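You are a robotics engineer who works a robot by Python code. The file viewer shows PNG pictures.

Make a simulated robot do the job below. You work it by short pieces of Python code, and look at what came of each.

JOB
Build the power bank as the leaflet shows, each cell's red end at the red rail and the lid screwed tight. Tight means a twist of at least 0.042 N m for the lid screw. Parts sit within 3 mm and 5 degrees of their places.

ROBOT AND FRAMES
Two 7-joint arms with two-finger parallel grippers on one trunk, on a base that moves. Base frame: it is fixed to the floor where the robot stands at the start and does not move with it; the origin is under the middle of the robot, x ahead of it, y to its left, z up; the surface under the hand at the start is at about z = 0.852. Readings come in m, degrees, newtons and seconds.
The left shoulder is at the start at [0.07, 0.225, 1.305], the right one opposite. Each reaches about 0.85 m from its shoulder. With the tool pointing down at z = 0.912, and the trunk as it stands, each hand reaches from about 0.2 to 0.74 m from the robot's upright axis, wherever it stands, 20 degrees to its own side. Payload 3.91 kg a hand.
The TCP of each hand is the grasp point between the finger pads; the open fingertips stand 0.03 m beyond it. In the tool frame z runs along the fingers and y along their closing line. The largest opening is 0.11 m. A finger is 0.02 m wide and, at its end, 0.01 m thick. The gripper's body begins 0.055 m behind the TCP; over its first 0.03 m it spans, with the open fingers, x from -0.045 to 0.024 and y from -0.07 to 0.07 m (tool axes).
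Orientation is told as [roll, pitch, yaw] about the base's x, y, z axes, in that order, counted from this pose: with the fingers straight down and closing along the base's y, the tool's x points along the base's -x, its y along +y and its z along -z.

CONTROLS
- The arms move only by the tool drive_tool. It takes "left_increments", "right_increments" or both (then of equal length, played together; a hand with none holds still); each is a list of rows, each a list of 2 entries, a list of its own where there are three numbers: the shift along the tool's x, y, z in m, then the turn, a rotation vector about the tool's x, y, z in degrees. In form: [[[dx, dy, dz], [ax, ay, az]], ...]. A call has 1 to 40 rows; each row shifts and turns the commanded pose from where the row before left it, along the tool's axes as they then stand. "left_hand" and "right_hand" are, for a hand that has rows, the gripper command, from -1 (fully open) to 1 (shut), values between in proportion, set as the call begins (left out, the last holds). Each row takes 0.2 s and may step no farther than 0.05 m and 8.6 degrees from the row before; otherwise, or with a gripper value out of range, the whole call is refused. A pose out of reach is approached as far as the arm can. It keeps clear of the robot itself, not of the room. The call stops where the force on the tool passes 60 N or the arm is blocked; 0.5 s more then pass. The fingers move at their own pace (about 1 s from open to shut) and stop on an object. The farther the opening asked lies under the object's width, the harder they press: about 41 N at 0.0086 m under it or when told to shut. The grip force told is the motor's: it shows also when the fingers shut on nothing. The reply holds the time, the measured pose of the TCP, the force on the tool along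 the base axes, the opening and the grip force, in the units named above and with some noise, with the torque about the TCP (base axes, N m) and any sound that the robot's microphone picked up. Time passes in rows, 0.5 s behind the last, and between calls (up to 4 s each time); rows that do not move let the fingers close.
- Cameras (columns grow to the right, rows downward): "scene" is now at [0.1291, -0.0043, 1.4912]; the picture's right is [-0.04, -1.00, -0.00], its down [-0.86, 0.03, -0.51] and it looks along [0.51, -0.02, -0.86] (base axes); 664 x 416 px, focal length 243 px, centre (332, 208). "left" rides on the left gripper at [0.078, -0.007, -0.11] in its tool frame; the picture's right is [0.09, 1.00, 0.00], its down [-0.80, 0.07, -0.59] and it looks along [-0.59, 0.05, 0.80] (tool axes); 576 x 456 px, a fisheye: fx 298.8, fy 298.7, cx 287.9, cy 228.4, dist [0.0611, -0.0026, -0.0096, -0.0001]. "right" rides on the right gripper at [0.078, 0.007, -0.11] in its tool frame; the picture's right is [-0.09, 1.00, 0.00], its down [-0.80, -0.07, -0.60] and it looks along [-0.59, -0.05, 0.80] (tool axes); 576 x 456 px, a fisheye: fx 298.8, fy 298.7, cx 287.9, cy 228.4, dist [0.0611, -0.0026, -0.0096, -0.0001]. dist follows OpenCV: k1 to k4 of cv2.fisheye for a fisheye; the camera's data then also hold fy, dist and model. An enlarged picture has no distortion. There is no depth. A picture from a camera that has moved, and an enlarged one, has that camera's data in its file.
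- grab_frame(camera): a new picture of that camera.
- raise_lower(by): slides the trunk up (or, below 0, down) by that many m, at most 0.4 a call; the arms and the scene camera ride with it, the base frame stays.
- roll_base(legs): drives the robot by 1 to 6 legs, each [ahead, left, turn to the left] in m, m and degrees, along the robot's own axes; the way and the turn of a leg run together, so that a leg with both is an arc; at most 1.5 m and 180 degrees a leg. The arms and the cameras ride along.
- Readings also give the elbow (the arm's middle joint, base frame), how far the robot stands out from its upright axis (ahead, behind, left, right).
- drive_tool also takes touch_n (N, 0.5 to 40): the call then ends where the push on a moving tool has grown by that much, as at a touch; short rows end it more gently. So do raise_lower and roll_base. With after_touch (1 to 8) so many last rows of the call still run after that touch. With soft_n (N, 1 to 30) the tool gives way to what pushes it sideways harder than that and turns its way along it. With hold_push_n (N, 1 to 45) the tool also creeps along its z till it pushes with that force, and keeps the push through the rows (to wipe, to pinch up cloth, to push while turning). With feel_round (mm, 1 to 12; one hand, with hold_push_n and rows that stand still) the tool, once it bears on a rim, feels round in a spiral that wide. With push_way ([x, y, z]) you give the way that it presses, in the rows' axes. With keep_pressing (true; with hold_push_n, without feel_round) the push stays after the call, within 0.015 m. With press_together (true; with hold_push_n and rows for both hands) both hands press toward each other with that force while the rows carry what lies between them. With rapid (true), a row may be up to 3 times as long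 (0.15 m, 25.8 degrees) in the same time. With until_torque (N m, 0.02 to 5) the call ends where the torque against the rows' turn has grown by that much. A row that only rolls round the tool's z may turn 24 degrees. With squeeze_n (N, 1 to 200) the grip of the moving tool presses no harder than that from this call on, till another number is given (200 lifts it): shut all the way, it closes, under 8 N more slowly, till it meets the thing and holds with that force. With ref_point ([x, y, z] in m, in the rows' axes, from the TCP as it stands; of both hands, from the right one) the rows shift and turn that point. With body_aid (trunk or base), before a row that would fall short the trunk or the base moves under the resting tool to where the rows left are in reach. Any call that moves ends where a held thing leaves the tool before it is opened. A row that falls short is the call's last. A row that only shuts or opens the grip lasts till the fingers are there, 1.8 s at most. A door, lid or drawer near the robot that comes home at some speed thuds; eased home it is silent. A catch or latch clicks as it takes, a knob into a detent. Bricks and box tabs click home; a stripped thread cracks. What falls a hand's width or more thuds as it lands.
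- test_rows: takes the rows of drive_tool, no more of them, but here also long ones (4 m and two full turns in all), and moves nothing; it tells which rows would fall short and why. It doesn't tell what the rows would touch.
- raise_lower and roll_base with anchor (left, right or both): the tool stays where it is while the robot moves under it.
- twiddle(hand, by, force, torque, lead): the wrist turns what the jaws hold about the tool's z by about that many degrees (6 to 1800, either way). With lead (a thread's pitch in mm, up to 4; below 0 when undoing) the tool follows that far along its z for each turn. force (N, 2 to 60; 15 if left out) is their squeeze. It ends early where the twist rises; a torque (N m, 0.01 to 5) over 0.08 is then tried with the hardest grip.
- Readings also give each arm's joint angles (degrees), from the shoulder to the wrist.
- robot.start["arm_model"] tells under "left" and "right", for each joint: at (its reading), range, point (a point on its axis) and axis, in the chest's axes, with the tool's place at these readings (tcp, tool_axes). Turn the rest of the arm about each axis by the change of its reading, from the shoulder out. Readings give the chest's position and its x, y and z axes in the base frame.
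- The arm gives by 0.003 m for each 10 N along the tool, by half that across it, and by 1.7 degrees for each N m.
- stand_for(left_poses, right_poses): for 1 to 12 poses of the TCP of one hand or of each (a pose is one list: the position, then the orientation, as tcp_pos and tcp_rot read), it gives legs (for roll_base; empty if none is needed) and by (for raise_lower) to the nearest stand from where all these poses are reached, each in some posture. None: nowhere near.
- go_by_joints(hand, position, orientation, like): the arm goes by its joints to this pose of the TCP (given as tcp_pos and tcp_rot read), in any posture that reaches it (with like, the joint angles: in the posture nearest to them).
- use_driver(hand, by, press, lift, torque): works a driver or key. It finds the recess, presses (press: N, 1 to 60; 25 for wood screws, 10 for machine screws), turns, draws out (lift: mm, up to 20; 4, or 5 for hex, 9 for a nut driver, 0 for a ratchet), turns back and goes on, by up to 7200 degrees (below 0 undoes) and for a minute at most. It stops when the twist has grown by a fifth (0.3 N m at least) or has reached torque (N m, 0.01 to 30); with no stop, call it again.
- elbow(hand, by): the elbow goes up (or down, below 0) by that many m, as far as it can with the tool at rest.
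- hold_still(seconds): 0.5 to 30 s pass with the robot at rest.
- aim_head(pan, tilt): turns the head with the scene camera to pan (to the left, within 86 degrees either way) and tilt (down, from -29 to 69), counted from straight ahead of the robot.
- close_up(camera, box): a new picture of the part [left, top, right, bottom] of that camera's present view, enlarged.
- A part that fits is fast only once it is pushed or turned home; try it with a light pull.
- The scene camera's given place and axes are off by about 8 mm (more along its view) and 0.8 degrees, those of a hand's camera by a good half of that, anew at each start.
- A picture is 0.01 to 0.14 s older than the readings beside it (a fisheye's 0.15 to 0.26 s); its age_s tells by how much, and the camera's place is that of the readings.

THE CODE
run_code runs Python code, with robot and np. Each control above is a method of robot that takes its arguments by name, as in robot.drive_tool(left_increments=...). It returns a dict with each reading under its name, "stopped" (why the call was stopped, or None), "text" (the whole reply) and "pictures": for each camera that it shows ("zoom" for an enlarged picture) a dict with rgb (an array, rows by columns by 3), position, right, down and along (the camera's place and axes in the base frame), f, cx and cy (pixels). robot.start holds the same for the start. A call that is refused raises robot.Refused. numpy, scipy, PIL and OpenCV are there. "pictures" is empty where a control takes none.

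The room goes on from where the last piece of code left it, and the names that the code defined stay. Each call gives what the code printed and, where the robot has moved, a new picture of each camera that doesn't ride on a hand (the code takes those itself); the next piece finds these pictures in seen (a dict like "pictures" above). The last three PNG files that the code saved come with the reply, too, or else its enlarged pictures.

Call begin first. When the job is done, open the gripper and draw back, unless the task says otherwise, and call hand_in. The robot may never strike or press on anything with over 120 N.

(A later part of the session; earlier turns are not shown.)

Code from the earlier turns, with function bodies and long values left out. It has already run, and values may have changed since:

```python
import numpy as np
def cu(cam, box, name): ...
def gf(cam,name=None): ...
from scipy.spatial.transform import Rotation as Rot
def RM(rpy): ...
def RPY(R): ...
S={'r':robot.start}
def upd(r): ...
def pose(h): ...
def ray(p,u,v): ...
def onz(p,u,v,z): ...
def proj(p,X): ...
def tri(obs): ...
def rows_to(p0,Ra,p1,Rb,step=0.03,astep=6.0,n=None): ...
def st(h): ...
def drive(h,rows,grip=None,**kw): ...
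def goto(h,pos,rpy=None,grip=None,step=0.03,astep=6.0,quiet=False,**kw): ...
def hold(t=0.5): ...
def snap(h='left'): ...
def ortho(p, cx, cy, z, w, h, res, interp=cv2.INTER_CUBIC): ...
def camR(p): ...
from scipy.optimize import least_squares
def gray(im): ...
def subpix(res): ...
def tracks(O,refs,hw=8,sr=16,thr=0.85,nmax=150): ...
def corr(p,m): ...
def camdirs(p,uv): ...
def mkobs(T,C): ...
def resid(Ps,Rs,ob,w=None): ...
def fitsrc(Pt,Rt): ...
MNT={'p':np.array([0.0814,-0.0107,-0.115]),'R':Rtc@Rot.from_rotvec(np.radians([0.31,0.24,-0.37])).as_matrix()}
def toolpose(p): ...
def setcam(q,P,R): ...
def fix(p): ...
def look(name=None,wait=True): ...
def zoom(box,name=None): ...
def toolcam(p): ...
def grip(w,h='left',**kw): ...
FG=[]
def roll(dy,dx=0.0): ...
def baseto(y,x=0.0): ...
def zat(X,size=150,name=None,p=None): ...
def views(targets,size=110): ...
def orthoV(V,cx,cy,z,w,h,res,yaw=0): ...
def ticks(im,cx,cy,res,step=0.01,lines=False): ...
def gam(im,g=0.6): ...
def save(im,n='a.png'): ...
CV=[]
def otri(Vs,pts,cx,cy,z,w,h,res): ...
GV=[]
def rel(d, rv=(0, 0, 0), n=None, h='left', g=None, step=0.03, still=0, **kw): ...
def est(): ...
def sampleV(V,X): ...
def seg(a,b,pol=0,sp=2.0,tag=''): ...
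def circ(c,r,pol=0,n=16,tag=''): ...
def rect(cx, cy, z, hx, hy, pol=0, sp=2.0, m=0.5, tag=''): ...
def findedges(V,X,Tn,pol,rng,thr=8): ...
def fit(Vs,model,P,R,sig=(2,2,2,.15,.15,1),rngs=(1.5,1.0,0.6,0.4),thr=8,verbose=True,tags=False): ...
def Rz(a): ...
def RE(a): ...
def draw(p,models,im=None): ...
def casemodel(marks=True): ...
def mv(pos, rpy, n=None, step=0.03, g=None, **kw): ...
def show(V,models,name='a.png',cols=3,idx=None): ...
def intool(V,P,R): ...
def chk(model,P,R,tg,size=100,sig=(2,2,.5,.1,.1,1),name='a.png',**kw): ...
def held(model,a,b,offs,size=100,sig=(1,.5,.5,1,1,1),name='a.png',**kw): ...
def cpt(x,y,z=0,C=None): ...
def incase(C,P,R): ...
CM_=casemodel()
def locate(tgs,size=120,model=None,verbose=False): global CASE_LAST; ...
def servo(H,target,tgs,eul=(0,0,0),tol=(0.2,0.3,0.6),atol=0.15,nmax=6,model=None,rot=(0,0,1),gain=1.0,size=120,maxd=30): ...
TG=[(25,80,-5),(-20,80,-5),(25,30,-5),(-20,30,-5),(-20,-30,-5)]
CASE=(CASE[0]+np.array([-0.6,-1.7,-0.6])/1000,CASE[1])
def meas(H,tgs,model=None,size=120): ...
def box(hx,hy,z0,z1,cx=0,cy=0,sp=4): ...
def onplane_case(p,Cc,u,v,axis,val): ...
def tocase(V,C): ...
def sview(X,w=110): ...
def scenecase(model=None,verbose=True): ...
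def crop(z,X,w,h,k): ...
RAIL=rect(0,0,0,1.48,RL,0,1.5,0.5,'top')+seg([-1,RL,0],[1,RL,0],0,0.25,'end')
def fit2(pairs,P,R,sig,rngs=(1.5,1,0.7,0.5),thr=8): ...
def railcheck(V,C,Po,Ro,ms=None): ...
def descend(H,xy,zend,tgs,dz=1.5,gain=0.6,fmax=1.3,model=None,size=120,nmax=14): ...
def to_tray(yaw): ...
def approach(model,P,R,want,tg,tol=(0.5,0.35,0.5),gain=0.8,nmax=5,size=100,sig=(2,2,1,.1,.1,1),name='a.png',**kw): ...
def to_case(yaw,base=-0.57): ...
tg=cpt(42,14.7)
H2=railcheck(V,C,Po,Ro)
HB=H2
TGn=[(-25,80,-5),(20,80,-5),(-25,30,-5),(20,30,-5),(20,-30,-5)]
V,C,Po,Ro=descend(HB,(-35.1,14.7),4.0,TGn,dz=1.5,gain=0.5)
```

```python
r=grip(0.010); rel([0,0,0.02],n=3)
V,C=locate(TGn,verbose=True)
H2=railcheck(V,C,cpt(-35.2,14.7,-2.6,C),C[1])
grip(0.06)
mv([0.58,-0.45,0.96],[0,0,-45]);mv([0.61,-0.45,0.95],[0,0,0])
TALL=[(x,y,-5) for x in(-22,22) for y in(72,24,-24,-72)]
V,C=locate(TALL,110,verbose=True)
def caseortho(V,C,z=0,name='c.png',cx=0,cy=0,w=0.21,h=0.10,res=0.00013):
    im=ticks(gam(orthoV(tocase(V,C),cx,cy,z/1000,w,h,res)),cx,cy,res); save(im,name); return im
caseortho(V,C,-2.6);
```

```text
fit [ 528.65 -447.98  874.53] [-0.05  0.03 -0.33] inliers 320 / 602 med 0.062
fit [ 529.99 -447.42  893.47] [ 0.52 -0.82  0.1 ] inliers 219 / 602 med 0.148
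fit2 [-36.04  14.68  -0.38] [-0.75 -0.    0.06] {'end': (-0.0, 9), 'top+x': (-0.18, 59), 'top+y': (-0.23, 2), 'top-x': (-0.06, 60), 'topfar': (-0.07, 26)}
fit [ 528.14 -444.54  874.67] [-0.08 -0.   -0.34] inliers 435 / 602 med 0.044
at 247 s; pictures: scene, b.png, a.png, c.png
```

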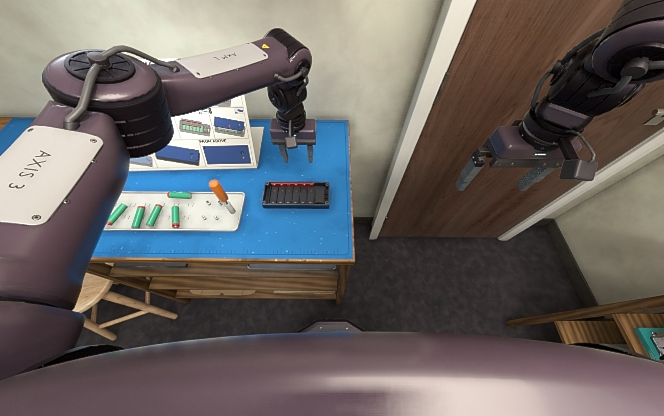

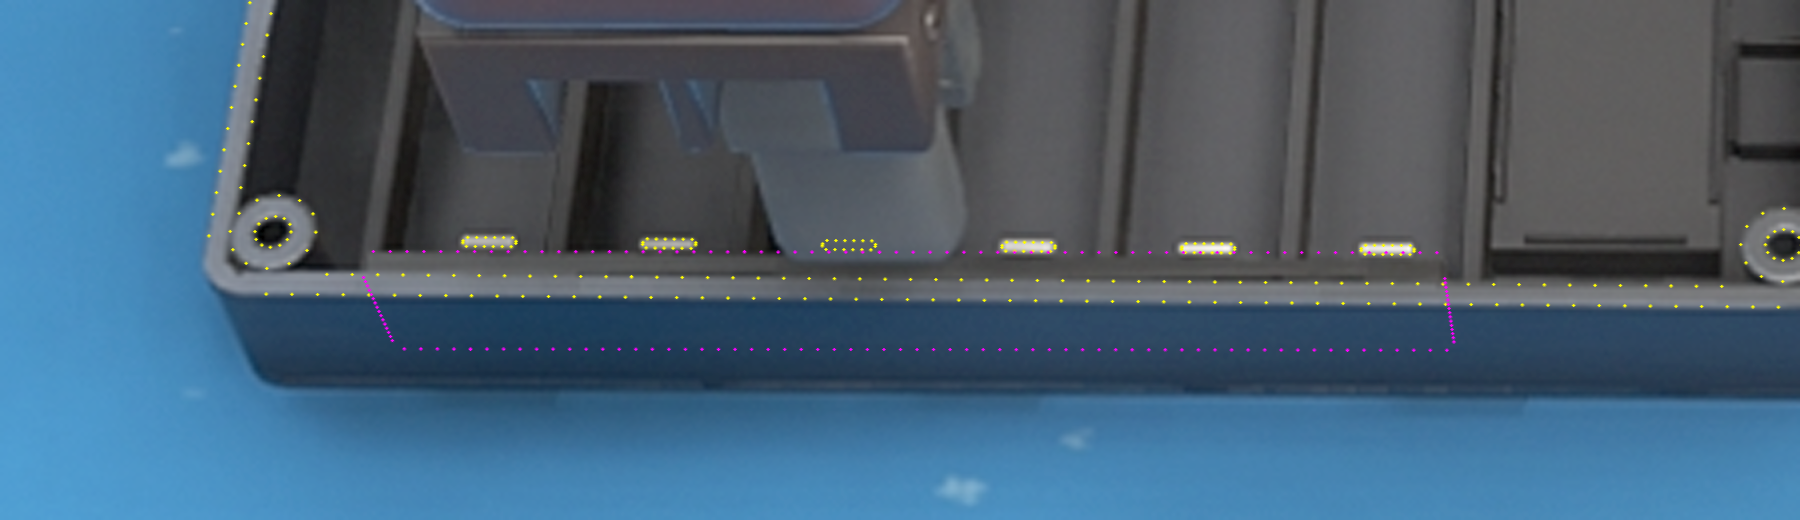

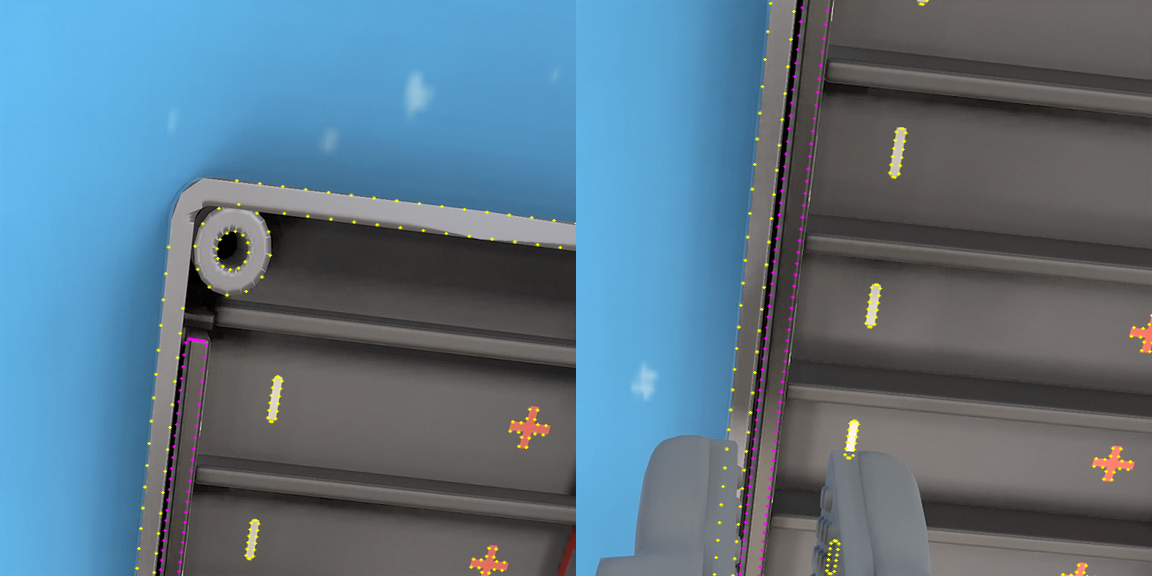

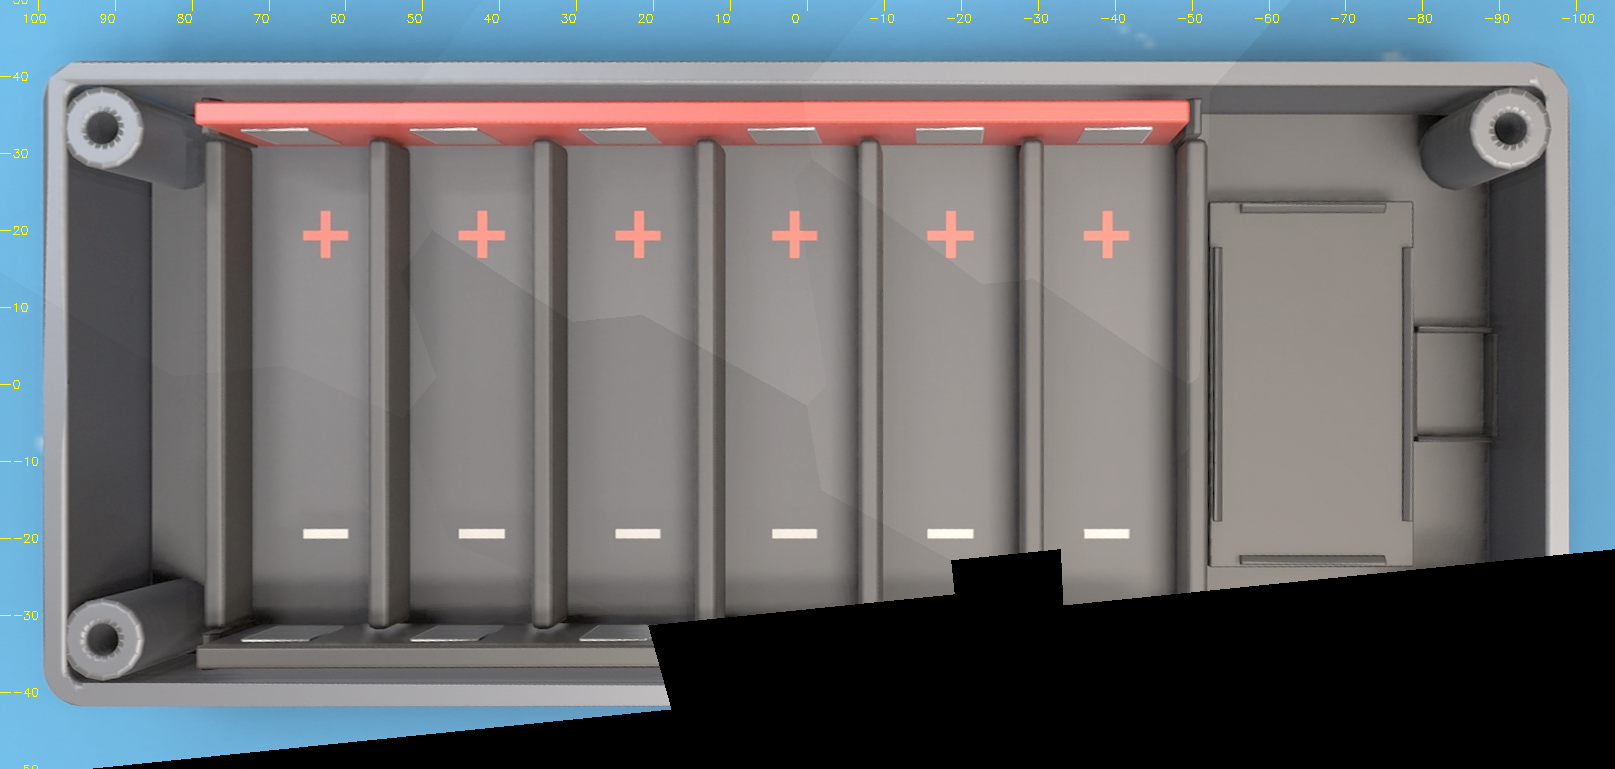

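```python
grip(0.11)
CD=[]
def calview(pos,rpy):
    mv(pos,rpy,step=0.03)
    V=views([cpt(*t) for t in TALL],120)
    best=None
    for d in([0,0,0],[0,.0015,0],[0,-.0015,0]):
        C=fit([V],CM_,CASE[0]+d,CASE[1],sig=(3,3,3,1,1,1),rngs=(2.5,2,1.5,1,.6,.4),verbose=False)
        X=C[0]+np.array([m[0] for m in CM_])@C[1].T; n,off,ok=findedges(V,X,np.array([m[1] for m in CM_])@C[1].T,np.array([m[2] for m in CM_]),0.0004)
        k=int((ok&(abs(off)<0.00012)).sum())
        if best is None or k>best[0]: best=(k,C)
    k,C=best; p=V[0]; Vc=tocase([p],C)[0]
    CD.append(dict(P=p['P'],R=p['Rt'],cp=Vc['position'],cR=camR(Vc),k=k))
    print(rpy,k,(C[0]*1000).round(1),Rot.from_matrix(C[1]).as_euler('xyz',degrees=True).round(2),S['r']['left_joint angles'])
for pos,rpy in [([0.57,-0.46,0.96],[0,0,0]),([0.56,-0.47,0.96],[0,0,-30]),([0.55,-0.48,0.96],[0,0,-60]),([0.53,-0.49,0.96],[0,0,-90]),([0.51,-0.48,0.96],[0,0,-120]),([0.50,-0.47,0.96],[0,0,-150]),([0.49,-0.46,0.96],[0,0,-178]),([0.51,-0.48,0.98],[0,0,-120]),([0.53,-0.49,0.96],[15,0,-90]),([0.53,-0.49,0.96],[-15,0,-90]),([0.56,-0.47,0.95],[0,0,-45]),([0.55,-0.46,0.96],[0,20,0]),([0.57,-0.47,0.96],[0,-12,0]),([0.57,-0.46,0.96],[-15,0,0]),([0.57,-0.46,0.96],[20,0,0]),([0.57,-0.46,0.94],[0,0,0])]:
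    p0,Ra=pose('left'); t=robot.test_rows(left_increments=rows_to(p0,Ra,np.array(pos),RM(rpy)))
    if 'every row' not in t['text']: print('skip',rpy); continue
    calview(pos,rpy)
```

```text
[0, 0, 0] 395 [ 528.9 -444.8  874.3] [-0.22 -0.07 -0.34] [92.3, 14.8, -109.4, 66.6, -73.3, 9.2, 142.4]
[0, 0, -30] 425 [ 528.1 -445.6  874.7] [-0.36 -0.21 -0.36] [94.3, 13.5, -113.2, 69.1, -70.4, 11.2, 116.7]
[0, 0, -60] 344 [ 528.9 -445.8  874.4] [-0.28 -0.07 -0.3 ] [98.6, 12.0, -119.5, 72.9, -65.4, 15.8, 91.7]
[0, 0, -90] 336 [ 528.3 -446.6  874.4] [-0.34 -0.05 -0.38] [102.0, 12.0, -122.5, 79.7, -61.8, 16.5, 68.2]
[0, 0, -120] 400 [ 527.3 -446.5  874.6] [-0.18  0.19 -0.29] [107.0, 12.9, -128.4, 87.1, -56.2, 18.1, 44.1]
[0, 0, -150] 385 [ 527.1 -446.1  874.8] [-0.27  0.21 -0.29] [106.2, 16.4, -126.5, 90.8, -57.8, 14.9, 13.0]
[0, 0, -178] 428 [ 526.7 -447.   875. ] [-0.29  0.22 -0.34] [106.9, 18.1, -127.0, 93.3, -57.6, 13.9, -14.2]
[0, 0, -120] 406 [ 527.2 -445.8  874.9] [-0.28  0.13 -0.3 ] [101.2, 17.7, -115.9, 86.2, -68.2, 11.9, 37.8]
[15, 0, -90] 314 [ 527.4 -445.7  875.5] [-0.15  0.16 -0.4 ] [94.8, 20.2, -112.4, 90.8, -63.6, -10.0, 70.0]
[-15, 0, -90] 367 [ 528.9 -445.5  874.8] [-0.28  0.04 -0.27] [96.1, 2.8, -123.5, 57.9, -73.1, 34.2, 53.9]
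[0, 0, -45] 383 [ 529.4 -444.7  875.1] [-0.37 -0.16 -0.45] [91.6, 12.8, -111.6, 66.4, -71.2, 10.0, 99.3]
[0, 20, 0] 364 [ 528.6 -444.9  875. ] [-0.35 -0.16 -0.5 ] [94.5, -2.8, -133.9, 43.9, -76.3, 48.5, 132.8]
[0, -12, 0] 382 [ 528.7 -444.4  875.2] [-0.06 -0.07 -0.37] [97.6, 17.2, -118.1, 80.3, -60.1, 0.6, 154.0]
[-15, 0, 0] 413 [ 528.7 -444.5  874.5] [-0.32 -0.22 -0.33] [93.8, 24.0, -114.0, 73.5, -56.7, 18.8, 143.5]
[20, 0, 0] 418 [ 527.9 -445.   874.9] [ 0.24  0.16 -0.3 ] [95.9, -5.8, -128.3, 53.0, -78.8, 16.8, 146.7]
[0, 0, 0] 407 [ 528.1 -444.5  875.3] [-0.23 -0.08 -0.35] [94.4, 11.6, -119.7, 65.5, -64.9, 15.4, 145.6]
at 285 s; pictures: scene, 1084_zoom.png, 1085_zoom.png, 1086_zoom.png
```

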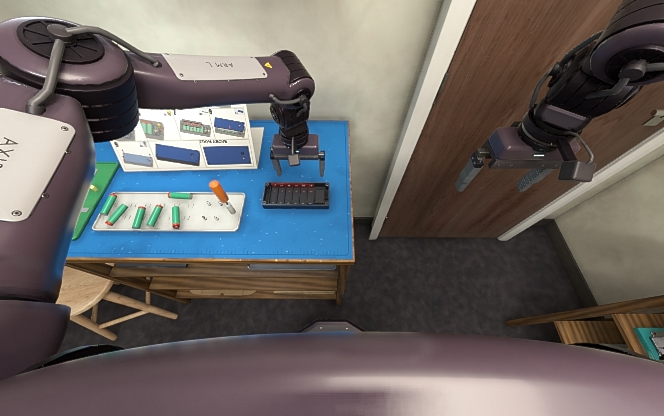

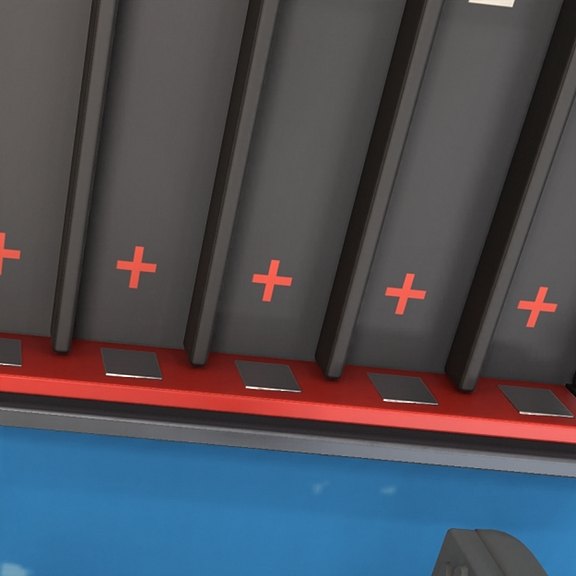

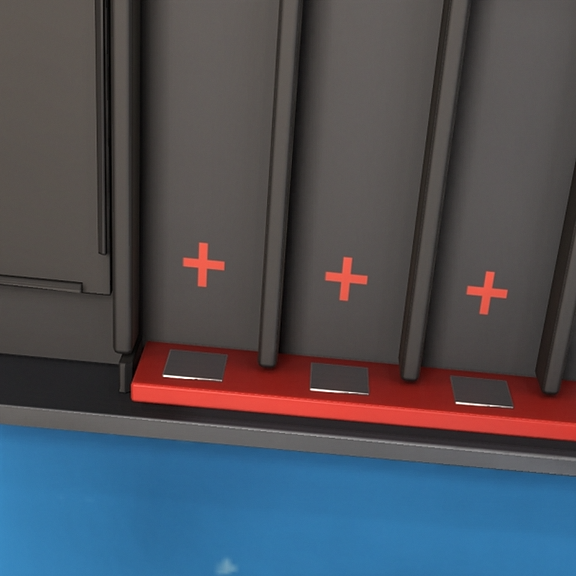

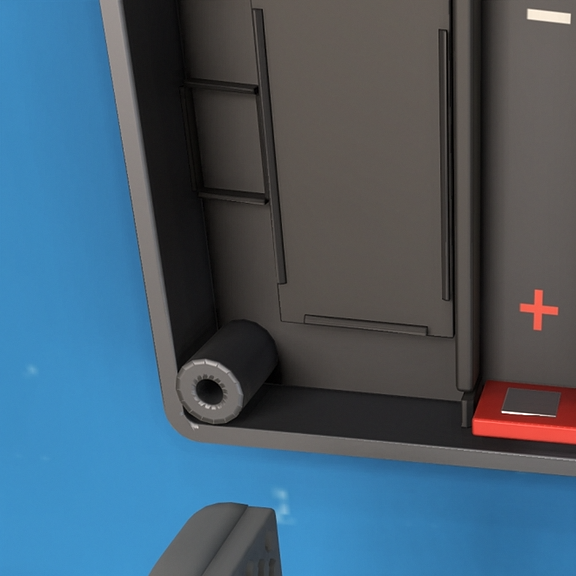

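```python
def f(z):
    mp=MNT['p']+z[:3]; mR=Rot.from_rotvec(z[3:6]).as_matrix()@MNT['R']; cP=CASE[0]+z[6:9]; cR=Rot.from_rotvec(z[9:12]).as_matrix()@CASE[1]
    out=[]
    for d in CD:
        Rw=cR@d['cR']; Pw=cP+cR@d['cp']*(1+z[12]); Rt=Rw@mR.T
        # compare at a point near the work, where the fit is best
        q=np.array([0.03,0,0.08]); Pt=Pw-Rt@mp
        out.append(np.r_[((Pt+Rt@q)-(d['P']+d['R']@q))*1000/0.45,np.degrees(Rot.from_matrix(Rt@d['R'].T).as_rotvec())/0.08])
    return np.r_[np.ravel(out),z[12]/0.003,z[2]/0.0015]
s=least_squares(f,np.zeros(13),x_scale=.001,loss='soft_l1'); z=s.x
cov=np.linalg.inv(s.jac.T@s.jac)
print('dp',z[:3]*1000,np.sqrt(np.diag(cov))[:3]*1000,'dr',np.degrees(z[3:6]),'case',(CASE[0]+z[6:9])*1000,np.degrees(z[9:12]),z[12]); print(f(z)[:-2].reshape(-1,6).std(0))
MN2={'p':MNT['p']+z[:3],'R':Rot.from_rotvec(z[3:6]).as_matrix()@MNT['R']}
for M in (MNT,MN2):
    q=dict(FG[1]); q['position']=M['p']; q['right'],q['down'],q['along']=M['R'].T
    a=onz(q,232,276,0.03);b=onz(q,377,290,0.03); print(a*1000,b*1000)
```

```text
dp [ 0.2628 -1.098   0.7344] [0.2403 0.243  0.763 ] dr [-0.0016  0.1435 -0.5227] case [ 527.4536 -445.3027  873.9184] [-0.1867  0.0494  0.5439] 0.0005963214746577203
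[0.867  0.963  0.6913 1.6343 0.839  0.7898]
[  8.2024 -10.8294  30.    ] [ 7.9746 10.9403 30.    ]
[  9.2906 -11.2609  30.    ] [ 9.2614 10.3725 30.    ]
at 285 s; pictures: none, as the robot has not moved
```

```python
def f2(z):
    q=dict(FG[1]); q['position']=MNT['p']+z[:3]; q['right'],q['down'],q['along']=(Rot.from_rotvec(z[3:6]).as_matrix()@MNT['R']).T
    a=onz(q,232,276,0.03);b=onz(q,377,290,0.03);c=onz(q,95,264,0.03);d=onz(q,511,302,0.03)
    return np.r_[f(z),(a[1]+b[1])*500/0.12,(c[1]+d[1])*500/0.12,(c[0]-d[0])*1000/0.25]
s=least_squares(f2,z,x_scale=.001,loss='soft_l1'); z=s.x
print('dp',z[:3]*1000,'dr',np.degrees(z[3:6]),'case',(CASE[0]+z[6:9])*1000,np.degrees(z[9:12]),z[12],f2(z)[-3:]); print(f(z)[:-2].reshape(-1,6).std(0))
MOLD=dict(MNT); MNT['p']=MNT['p']+z[:3]; MNT['R']=Rot.from_rotvec(z[3:6]).as_matrix()@MNT['R']
CASE=(CASE[0]+z[6:9],Rot.from_rotvec(z[9:12]).as_matrix()@CASE[1]); print(MNT['p'],Rot.from_matrix(CASE[1]).as_euler('xyz',degrees=True))
# re-triangulate older views with the new mount
for Vs in (CV,GV):
    for V in Vs:
        for p in V: setcam(p,p['P'],p['Rt'])
for V in CV: fit([V],CM_,*CASE,sig=(3,3,3,1,1,1),rngs=(2.5,2,1.5,1,.6,.4))
V,C=locate(TALL,110,verbose=True); caseortho(V,C,-2.6,'a.png');
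```

```text
dp [ 0.2515 -0.794   0.3901] dr [ 0.0038  0.1436 -0.5258] case [ 527.5603 -445.1706  874.3916] [-0.1879  0.0516  0.5471] -9.489319371971663e-05 [-1.0225 -0.287  -1.1019]
[0.9333 1.1069 0.6929 1.6342 0.8343 0.7866]
[ 0.0817 -0.0115 -0.1146] [-0.188   0.0513  0.177 ]
fit [ 527.85 -445.54  875.07] [-0.38 -0.    0.13] inliers 408 / 602 med 0.051
fit [ 527.05 -445.51  874.86] [0.02 0.12 0.16] inliers 407 / 602 med 0.076
fit [ 527.36 -445.4   874.32] [-0.09  0.08  0.2 ] inliers 401 / 602 med 0.053
fit [ 528.5  -445.15  874.64] [-0.11  0.12  0.13] inliers 377 / 602 med 0.05
fit [ 527.19 -445.47  874.97] [-0.21  0.09  0.19] inliers 425 / 602 med 0.069
at 286 s; pictures: scene, a.png
```

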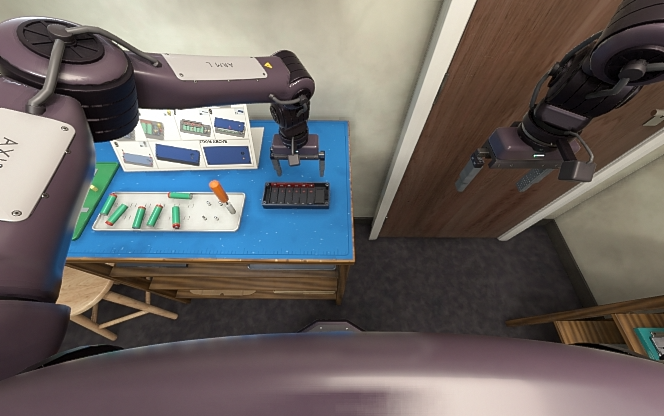

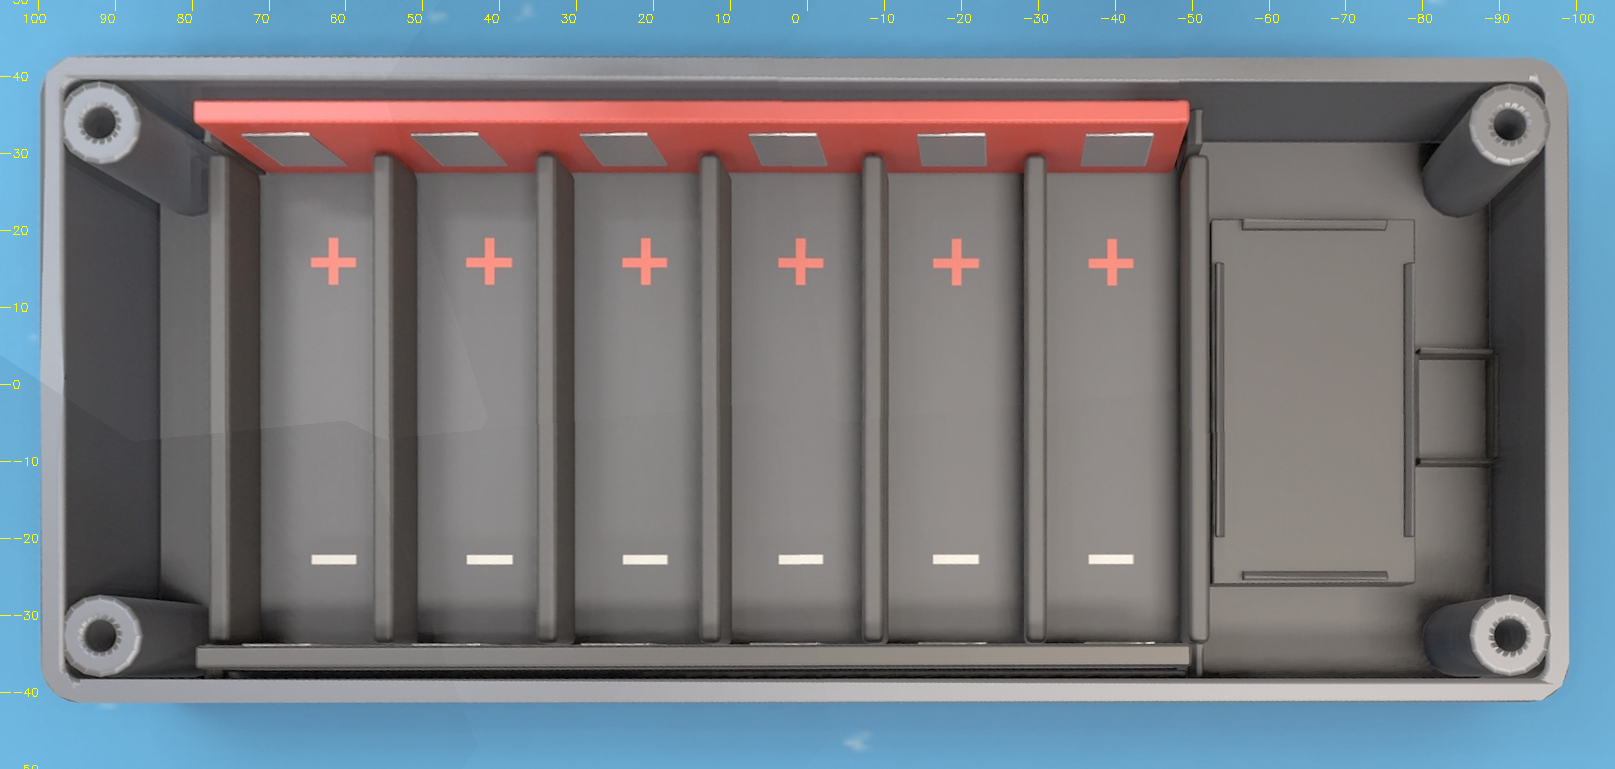

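```python
grip(0.11)
mv([0.52,-0.45,1.10],[0,0,0]); baseto(-0.40)
mv([0.52,-0.06,1.10],[0,0,0])
WTG=[[x,y,0.865] for x in(0.445,0.51) for y in(0.07,0.01,-0.05,-0.11)]
WV=[]
for pos in([0.54,-0.08,0.98],[0.54,0.05,0.98]):
    mv(pos,[0,0,0]); WV.append(views(WTG,120)); print(S['r']['left_joint angles'])
WA=(0.478,-0.02,0.866,0.28,0.14,0.0002)
save(np.vstack([ticks(orthoV(V,*WA),WA[0],WA[1],WA[5]) for V in WV]),'a.png')
```

```text
base [0.0004, -0.3994, -0.1] None
[106.0, 45.0, -127.1, 83.7, -65.4, 13.4, 127.8]
[104.3, 52.7, -127.7, 69.6, -68.2, 16.8, 107.1]
at 299 s; pictures: scene, a.png
```

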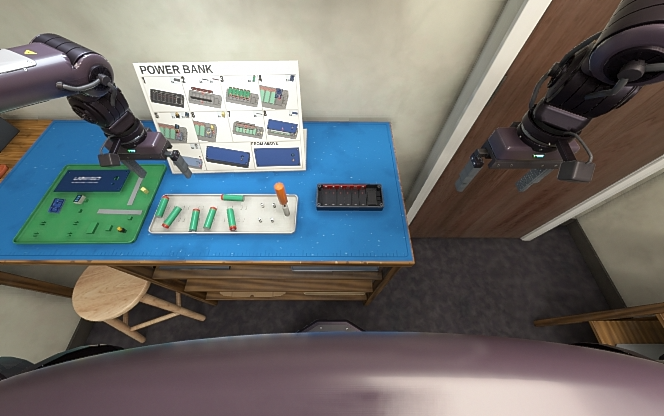

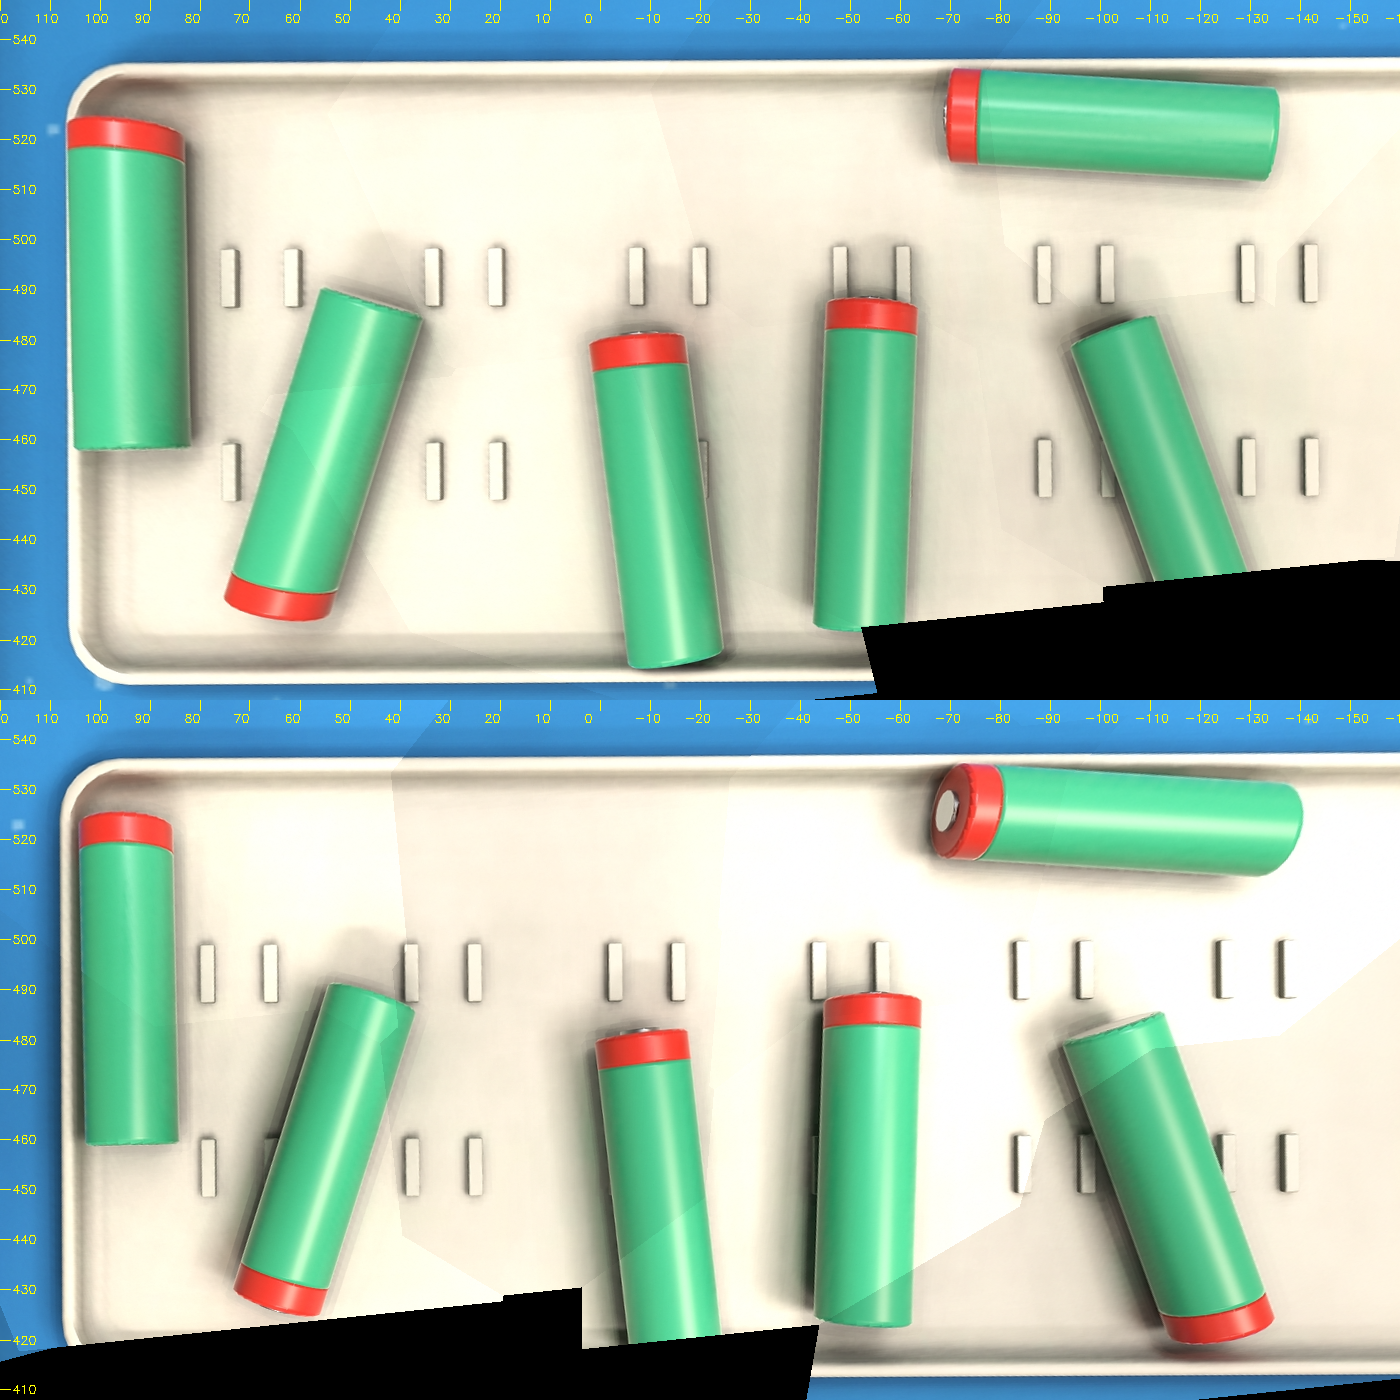

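```python
CR=9.15; CB=25.5; CE0=-32.5; CE1=31.5
def cellmodel(V,P,R):
    o=R.T@(V[0]['position']-P)*1000; D=np.hypot(o[1],o[2]); ph=np.arctan2(o[1],o[2]); al=np.arccos(CR/D)
    m=[]
    for s in(1,-1):
        t=ph+s*al; m+=seg([-30,CR*np.sin(t),CR*np.cos(t)],[29,CR*np.sin(t),CR*np.cos(t)],0,1.5,'side%+d'%s)
    for sx,tag,rr in((CB,'band',CR),(CE0,'e0',CR-.2),(CE1,'e1',CR-.2)):
        for t in ph+np.linspace(-1,1,17)*1.1:
            m.append((np.array([sx,rr*np.sin(t),rr*np.cos(t)])/1000,np.array([0,np.cos(t),-np.sin(t)]),0,tag))
    return m
def fitcell(Vs,P,R,sig=(3,3,1.5,.01,2,3),rngs=(2.5,1.5,1,.6,.4)):
    return fit2([(V,cellmodel(V,P,R)) for V in Vs],P,R,sig,rngs)
CELLS={}
for n,(x,y,a) in dict(A=(492,94.5,1),B=(458.5,54.5,161.5),C=(449,-11.5,7),D=(456.5,-53.5,-1.5),E=(453,-113,-159),F=(523,-102.5,86.5)).items():
    print(n,end=' '); CELLS[n]=fitcell(WV,np.array([x,y,866])/1000,Rz(a))
k='D'; P,R=CELLS[k]; show(WV[0],[(cellmodel(WV[0],*CELLS[k]),*CELLS[k]) for k in CELLS],idx=[1,3,4,5,7,8])
```

```text
A fit2 [490.9   94.46 865.26] [0.01 0.27 1.33] {'band': (-0.03, 20), 'e0': (-0.42, 24), 'e1': (0.1, 22), 'side+1': (-0.05, 80), 'side-1': (0.01, 80)}
B fit2 [457.41  55.52 864.73] [ -0.05   0.14 162.45] {'band': (-0.03, 20), 'e0': (0.01, 29), 'e1': (0.03, 21), 'side+1': (-0.0, 80), 'side-1': (-0.0, 80)}
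C fit2 [448.71 -11.64 866.17] [-0.12 -1.04  6.67] {'band': (-0.11, 20), 'e0': (0.11, 17), 'e1': (0.0, 23), 'side+1': (-0.05, 79), 'side-1': (0.05, 77)}
D fit2 [456.45 -53.19 866.37] [-0.03  0.84 -2.22] {'band': (-0.06, 18), 'e0': (0.06, 21), 'e1': (0.06, 26), 'side+1': (-0.05, 80), 'side-1': (0.1, 80)}
E fit2 [ 452.19 -113.07  866.23] [  -0.16   -0.44 -160.28] {'band': (-0.16, 17), 'e0': (0.04, 30), 'e1': (0.07, 17), 'side+1': (-0.1, 75), 'side-1': (0.05, 73)}
F fit2 [ 523.99 -101.68  865.52] [-0.4  -0.02 86.58] {'band': (0.0, 34), 'e0': (-0.01, 33), 'e1': (0.01, 33), 'side+1': (0.02, 37), 'side-1': (-0.01, 59)}
at 299 s; pictures: a.png
```

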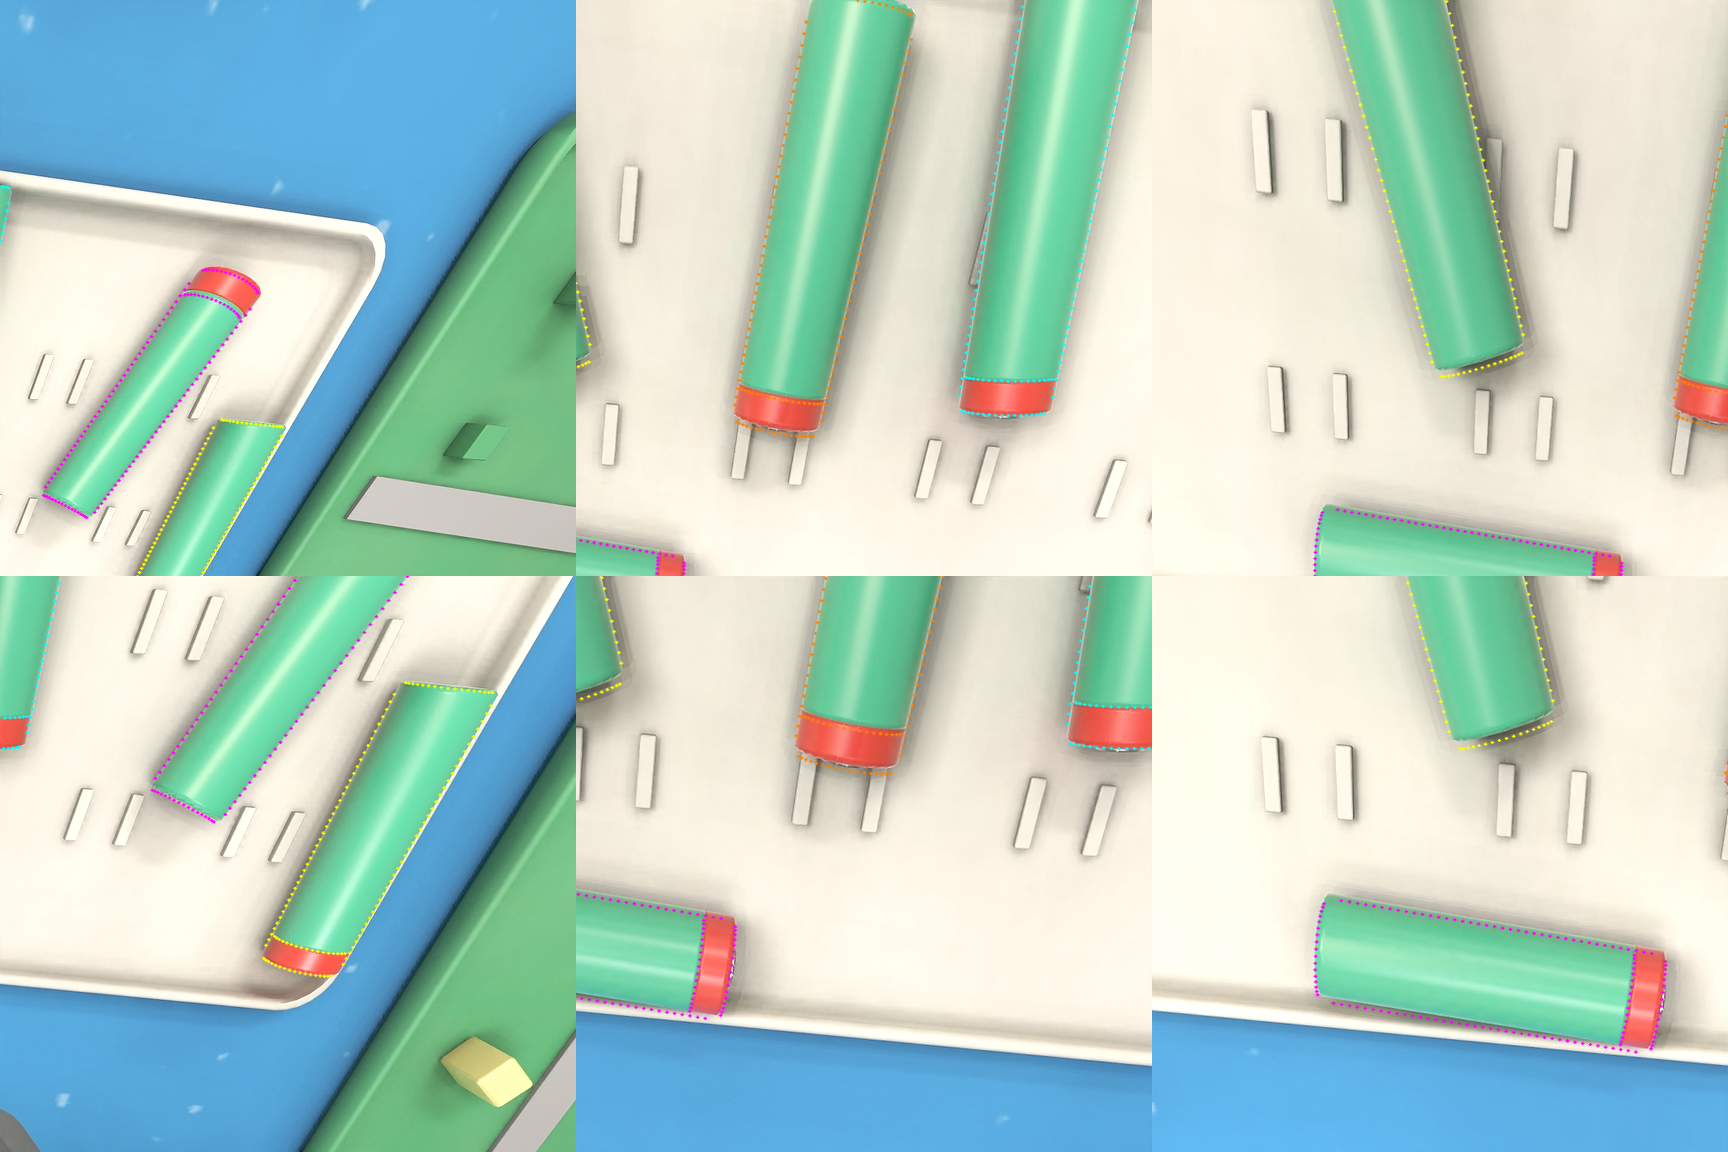

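```python
def Rtool(yaw,roll=0): return RE([roll,0,0])@RM([0,0,yaw])
def reach(way):
    p0,Ra=pose('left'); rows=[]
    for pos,R in way:
        n=int(max(1,np.ceil(np.linalg.norm(np.array(pos)-p0)/0.15),np.ceil(np.degrees(Rot.from_matrix(Ra.T@R).magnitude())/25)))
        rows+=rows_to(p0,Ra,np.array(pos),R,n=n); p0,Ra=np.array(pos),R
    return robot.test_rows(left_increments=rows)['text'][:330]
for yaw in(0,-180):
    print(reach([([0.5,-0.06,1.09],Rtool(yaw/2)),([0.53,-0.45,1.09],Rtool(yaw*0.999)),([0.527,-0.495,0.90],Rtool(yaw*0.999,16))]))
def celltg(P,R): return [P+R@np.array([s,0,0.005]) for s in(-0.022,0.022)]
def cellchk(P,R,sig=(3,3,.5,.01,1,3),name=None,rngs=(2.5,1.5,1,.6,.4)):
    V=views(celltg(P,R),120); P1,R1=fitcell([V],P,R,sig,rngs); a,b=intool(V,P1,R1)
    print('   in tool',(a*1000).round(2),'axis',b[:,0].round(3),'F',S['r'].get('left_mean force'),'open',S['r']['left_opening'])
    if name: show(V,[(cellmodel(V,P1,R1),P1,R1)],name)
    return V,P1,R1
def cell_over(k,yaw,depth=2.5,w=0.028,z0=0.93):
    P,R=CELLS[k]; grip(w)
    p=look(wait=False); mv([P[0],P[1],max(0.99,min(p['P'][2],1.1))],[0,0,yaw]); mv([P[0],P[1],z0],[0,0,yaw],step=0.02)
    V,P,R=cellchk(P,R); 
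    ax=R[:,0]*np.sign(R[:,0]@-V[0]['Rt'][:,0]); zt=np.array([0,0,-1.]); zt=zt-ax*(zt@ax); zt/=np.linalg.norm(zt); Rw=np.stack([-ax,np.cross(zt,-ax),zt],1)
    mv(P-zt*(0.030-depth/1000+0.013),Rw,step=0.008)
    V,P,R=cellchk(P,R,name='a.png'); return V,P,R
V,P,R=cell_over('D',-2.2)
```

```text
left hand would fall short: row 7 (row 7: the arm would meet the robot's body; short by 0.092 m and 8.0 degrees; no clear posture reaches the last pose from here; it does with the base 0.0 m ahead and -0.1 to the left; it does with the tool turned by [-11.0, -10.0, -3.0] degrees about the base axes; with body_aid the robot looks
left hand would fall short: row 9, 10 (row 9: the arm would meet the robot's body; short by 0.012 m and 1.0 degrees; no clear posture reaches the last pose from here; it does with the base 0.0 m ahead and -0.1 to the left; it does with the tool turned by [-11.0, -10.0, -3.0] degrees about the base axes; with body_aid the robot l
fit2 [456.53 -51.64 866.26] [ 0.    0.09 -2.17] {'band': (-0.33, 17), 'e0': (0.07, 16), 'e1': (0.0, 17), 'side+1': (-0.42, 40), 'side-1': (0.04, 40)}
   in tool [ 0.38  0.86 62.93] axis [-1.     0.002  0.001] F [0.0, -0.27, 0.1] open 0.028
fit2 [454.73 -53.09 866.23] [-0.    0.19 -2.69] {'band': (-0.33, 17), 'e0': (0.06, 15), 'e1': (0.02, 17), 'side+1': (-0.0, 40), 'side-1': (0.0, 40)}
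   in tool [-0.34  0.84 41.33] axis [-1.    -0.005  0.001] F [0.03, 0.44, -0.23] open 0.028
at 307 s; pictures: scene, a.png
```

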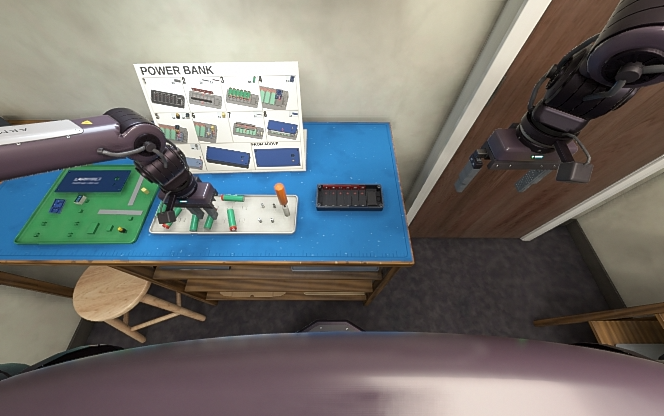

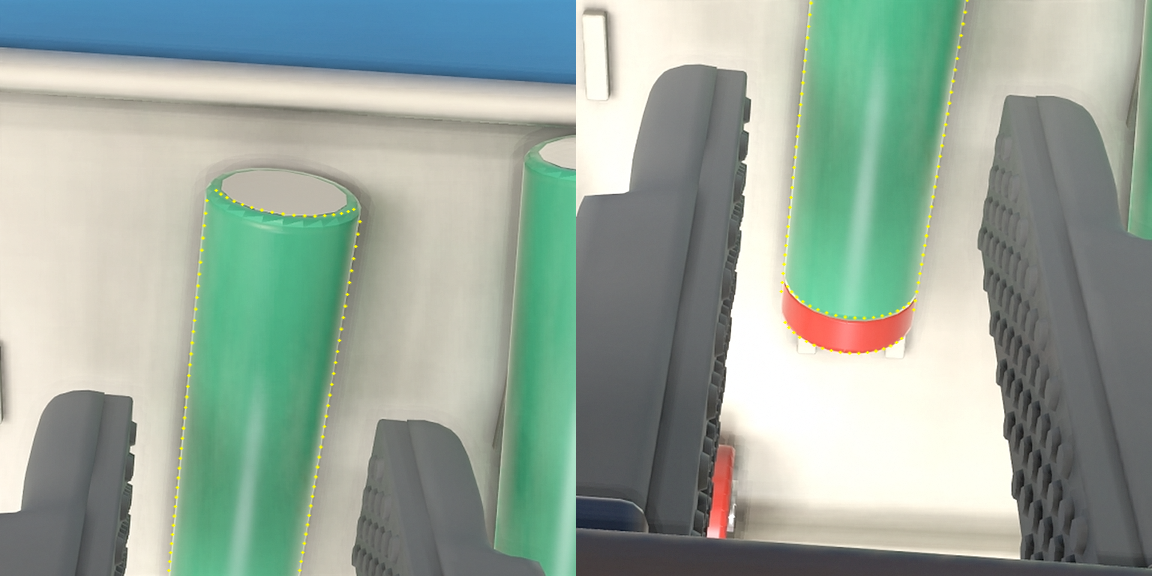

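```python
CB=25.6
def cellmodel(V,P,R):
    o=R.T@(V[0]['position']-P)*1000; D=np.hypot(o[1],o[2]); ph=np.arctan2(o[1],o[2]); al=np.arccos(CR/D)
    m=[]
    for s in(1,-1):
        t=ph+s*al; m+=seg([-30,CR*np.sin(t),CR*np.cos(t)],[29,CR*np.sin(t),CR*np.cos(t)],0,1.5,'side%+d'%s)
    full=np.linspace(-np.pi,np.pi,24,endpoint=False); half=np.linspace(-1,1,17)*1.1
    L=[(CB,'band',CR,half)]
    L.append((CE0,'disc',7.25,full) if o[0]<CE0-12 else (CE0+.3,'e0',CR-.35,half))
    L.append((32.5,'btn',3.6,full) if o[0]>CE1+12 else (CE1-.3,'e1',CR-.35,half))
    for sx,tag,rr,ts in L:
        for t in ph+ts: m.append((np.array([sx,rr*np.sin(t),rr*np.cos(t)])/1000,np.array([0,np.cos(t),-np.sin(t)]),0,tag))
    return m
def cell_take(V,P,R,depth=2.5):
    want=np.array([0,0,30-depth])
    for i in range(3):
        a=intool(V,P,R)[0]*1000; d=a-want
        if i and np.all(abs(d)<(1.0,0.8,0.6)): break
        rel(V[0]['Rt']@(d*(1 if i==0 else 0.7))/1000,step=0.004,touch_n=4)
        V,P,R=cellchk(P,R,sig=(2,2,.3,.01,.5,2))
        if S['r']['left_mean force'][2]>1.5: break
    grip(0.0,squeeze_n=20); st('left')
    V,P,R=cellchk(P,R,sig=(1,2,.5,.01,.5,3),rngs=(1.5,1,.6,.4)); H=intool(V,P,R)
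    rel([0,0,0.006],n=3); rel([0,0,0.034],n=4); st('left')
    p=look(); V,P,R=cellchk(p['P']+p['Rt']@H[0],p['Rt']@H[1],sig=(1,1,.7,.01,.5,2),name='a.png',rngs=(1.5,1,.6,.4))
    return intool(V,P,R)
V,P,R=cellchk(P,R)
HC=cell_take(V,P,R)
```

```text
fit2 [455.1  -53.13 866.26] [-0.01  0.42 -2.58] {'band': (0.04, 17), 'disc': (-0.1, 23), 'e1': (-0.04, 17), 'side+1': (0.01, 40), 'side-1': (0.04, 40)}
   in tool [-0.66  0.8  41.3 ] axis [-1.    -0.003  0.005] F [-0.12, -0.02, -0.24] open 0.028
fit2 [456.13 -52.3  866.39] [-0.    0.18 -2.49] {'band': (0.01, 17), 'disc': (-0.15, 24), 'e1': (-0.05, 17), 'side+1': (-0.01, 40), 'side-1': (-0.02, 40)}
   in tool [ 1.57  0.75 26.89] axis [-1.    -0.002  0.003] F [-0.34, 0.22, -0.1] open 0.028
fit2 [456.09 -53.34 866.4 ] [-0.01  0.28 -2.44] {'band': (0.04, 17), 'disc': (-0.08, 24), 'e1': (-0.04, 17), 'side+1': (-0.0, 40), 'side-1': (-0.03, 40)}
   in tool [ 0.54  0.28 26.97] axis [-1.    -0.002  0.005] F [-0.22, -0.07, -0.56] open 0.028
left t 311.4 pos [0.4578, -0.0521, 0.8931] rot [-0.4, 0.2, -2.3] F [-0.2, -1.5, 1.6] T [-0.03, 0.02, -0.01] open 0.017 grip 20.0 stopped None
fit2 [456.08 -52.96 866.23] [-0.03  0.76 -2.06] {'band': (0.06, 16), 'disc': (-0.09, 24), 'e1': (-0.0, 16), 'side+1': (0.03, 40), 'side-1': (-0.03, 28)}
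   in tool [ 0.75 -0.12 26.95] axis [-1.     0.005  0.009] F [0.24, -0.54, 1.96] open 0.017
left t 314.0 pos [0.4565, -0.0517, 0.9341] rot [-0.4, 0.2, -2.3] F [0.1, -0.8, -0.9] T [0.01, -0.02, 0.0] open 0.017 grip 20.4 stopped None
fit2 [455.57 -51.41 907.11] [-0.05  0.73 -2.2 ] {'band': (0.03, 17), 'disc': (-0.09, 21), 'e1': (-0.04, 16), 'side+1': (-0.05, 39), 'side-1': (0.08, 34)}
   in tool [ 0.48 -0.08 27.34] axis [-1.     0.003  0.008] F [0.06, 0.24, -0.28] open 0.017
at 315 s; pictures: scene, a.png
```

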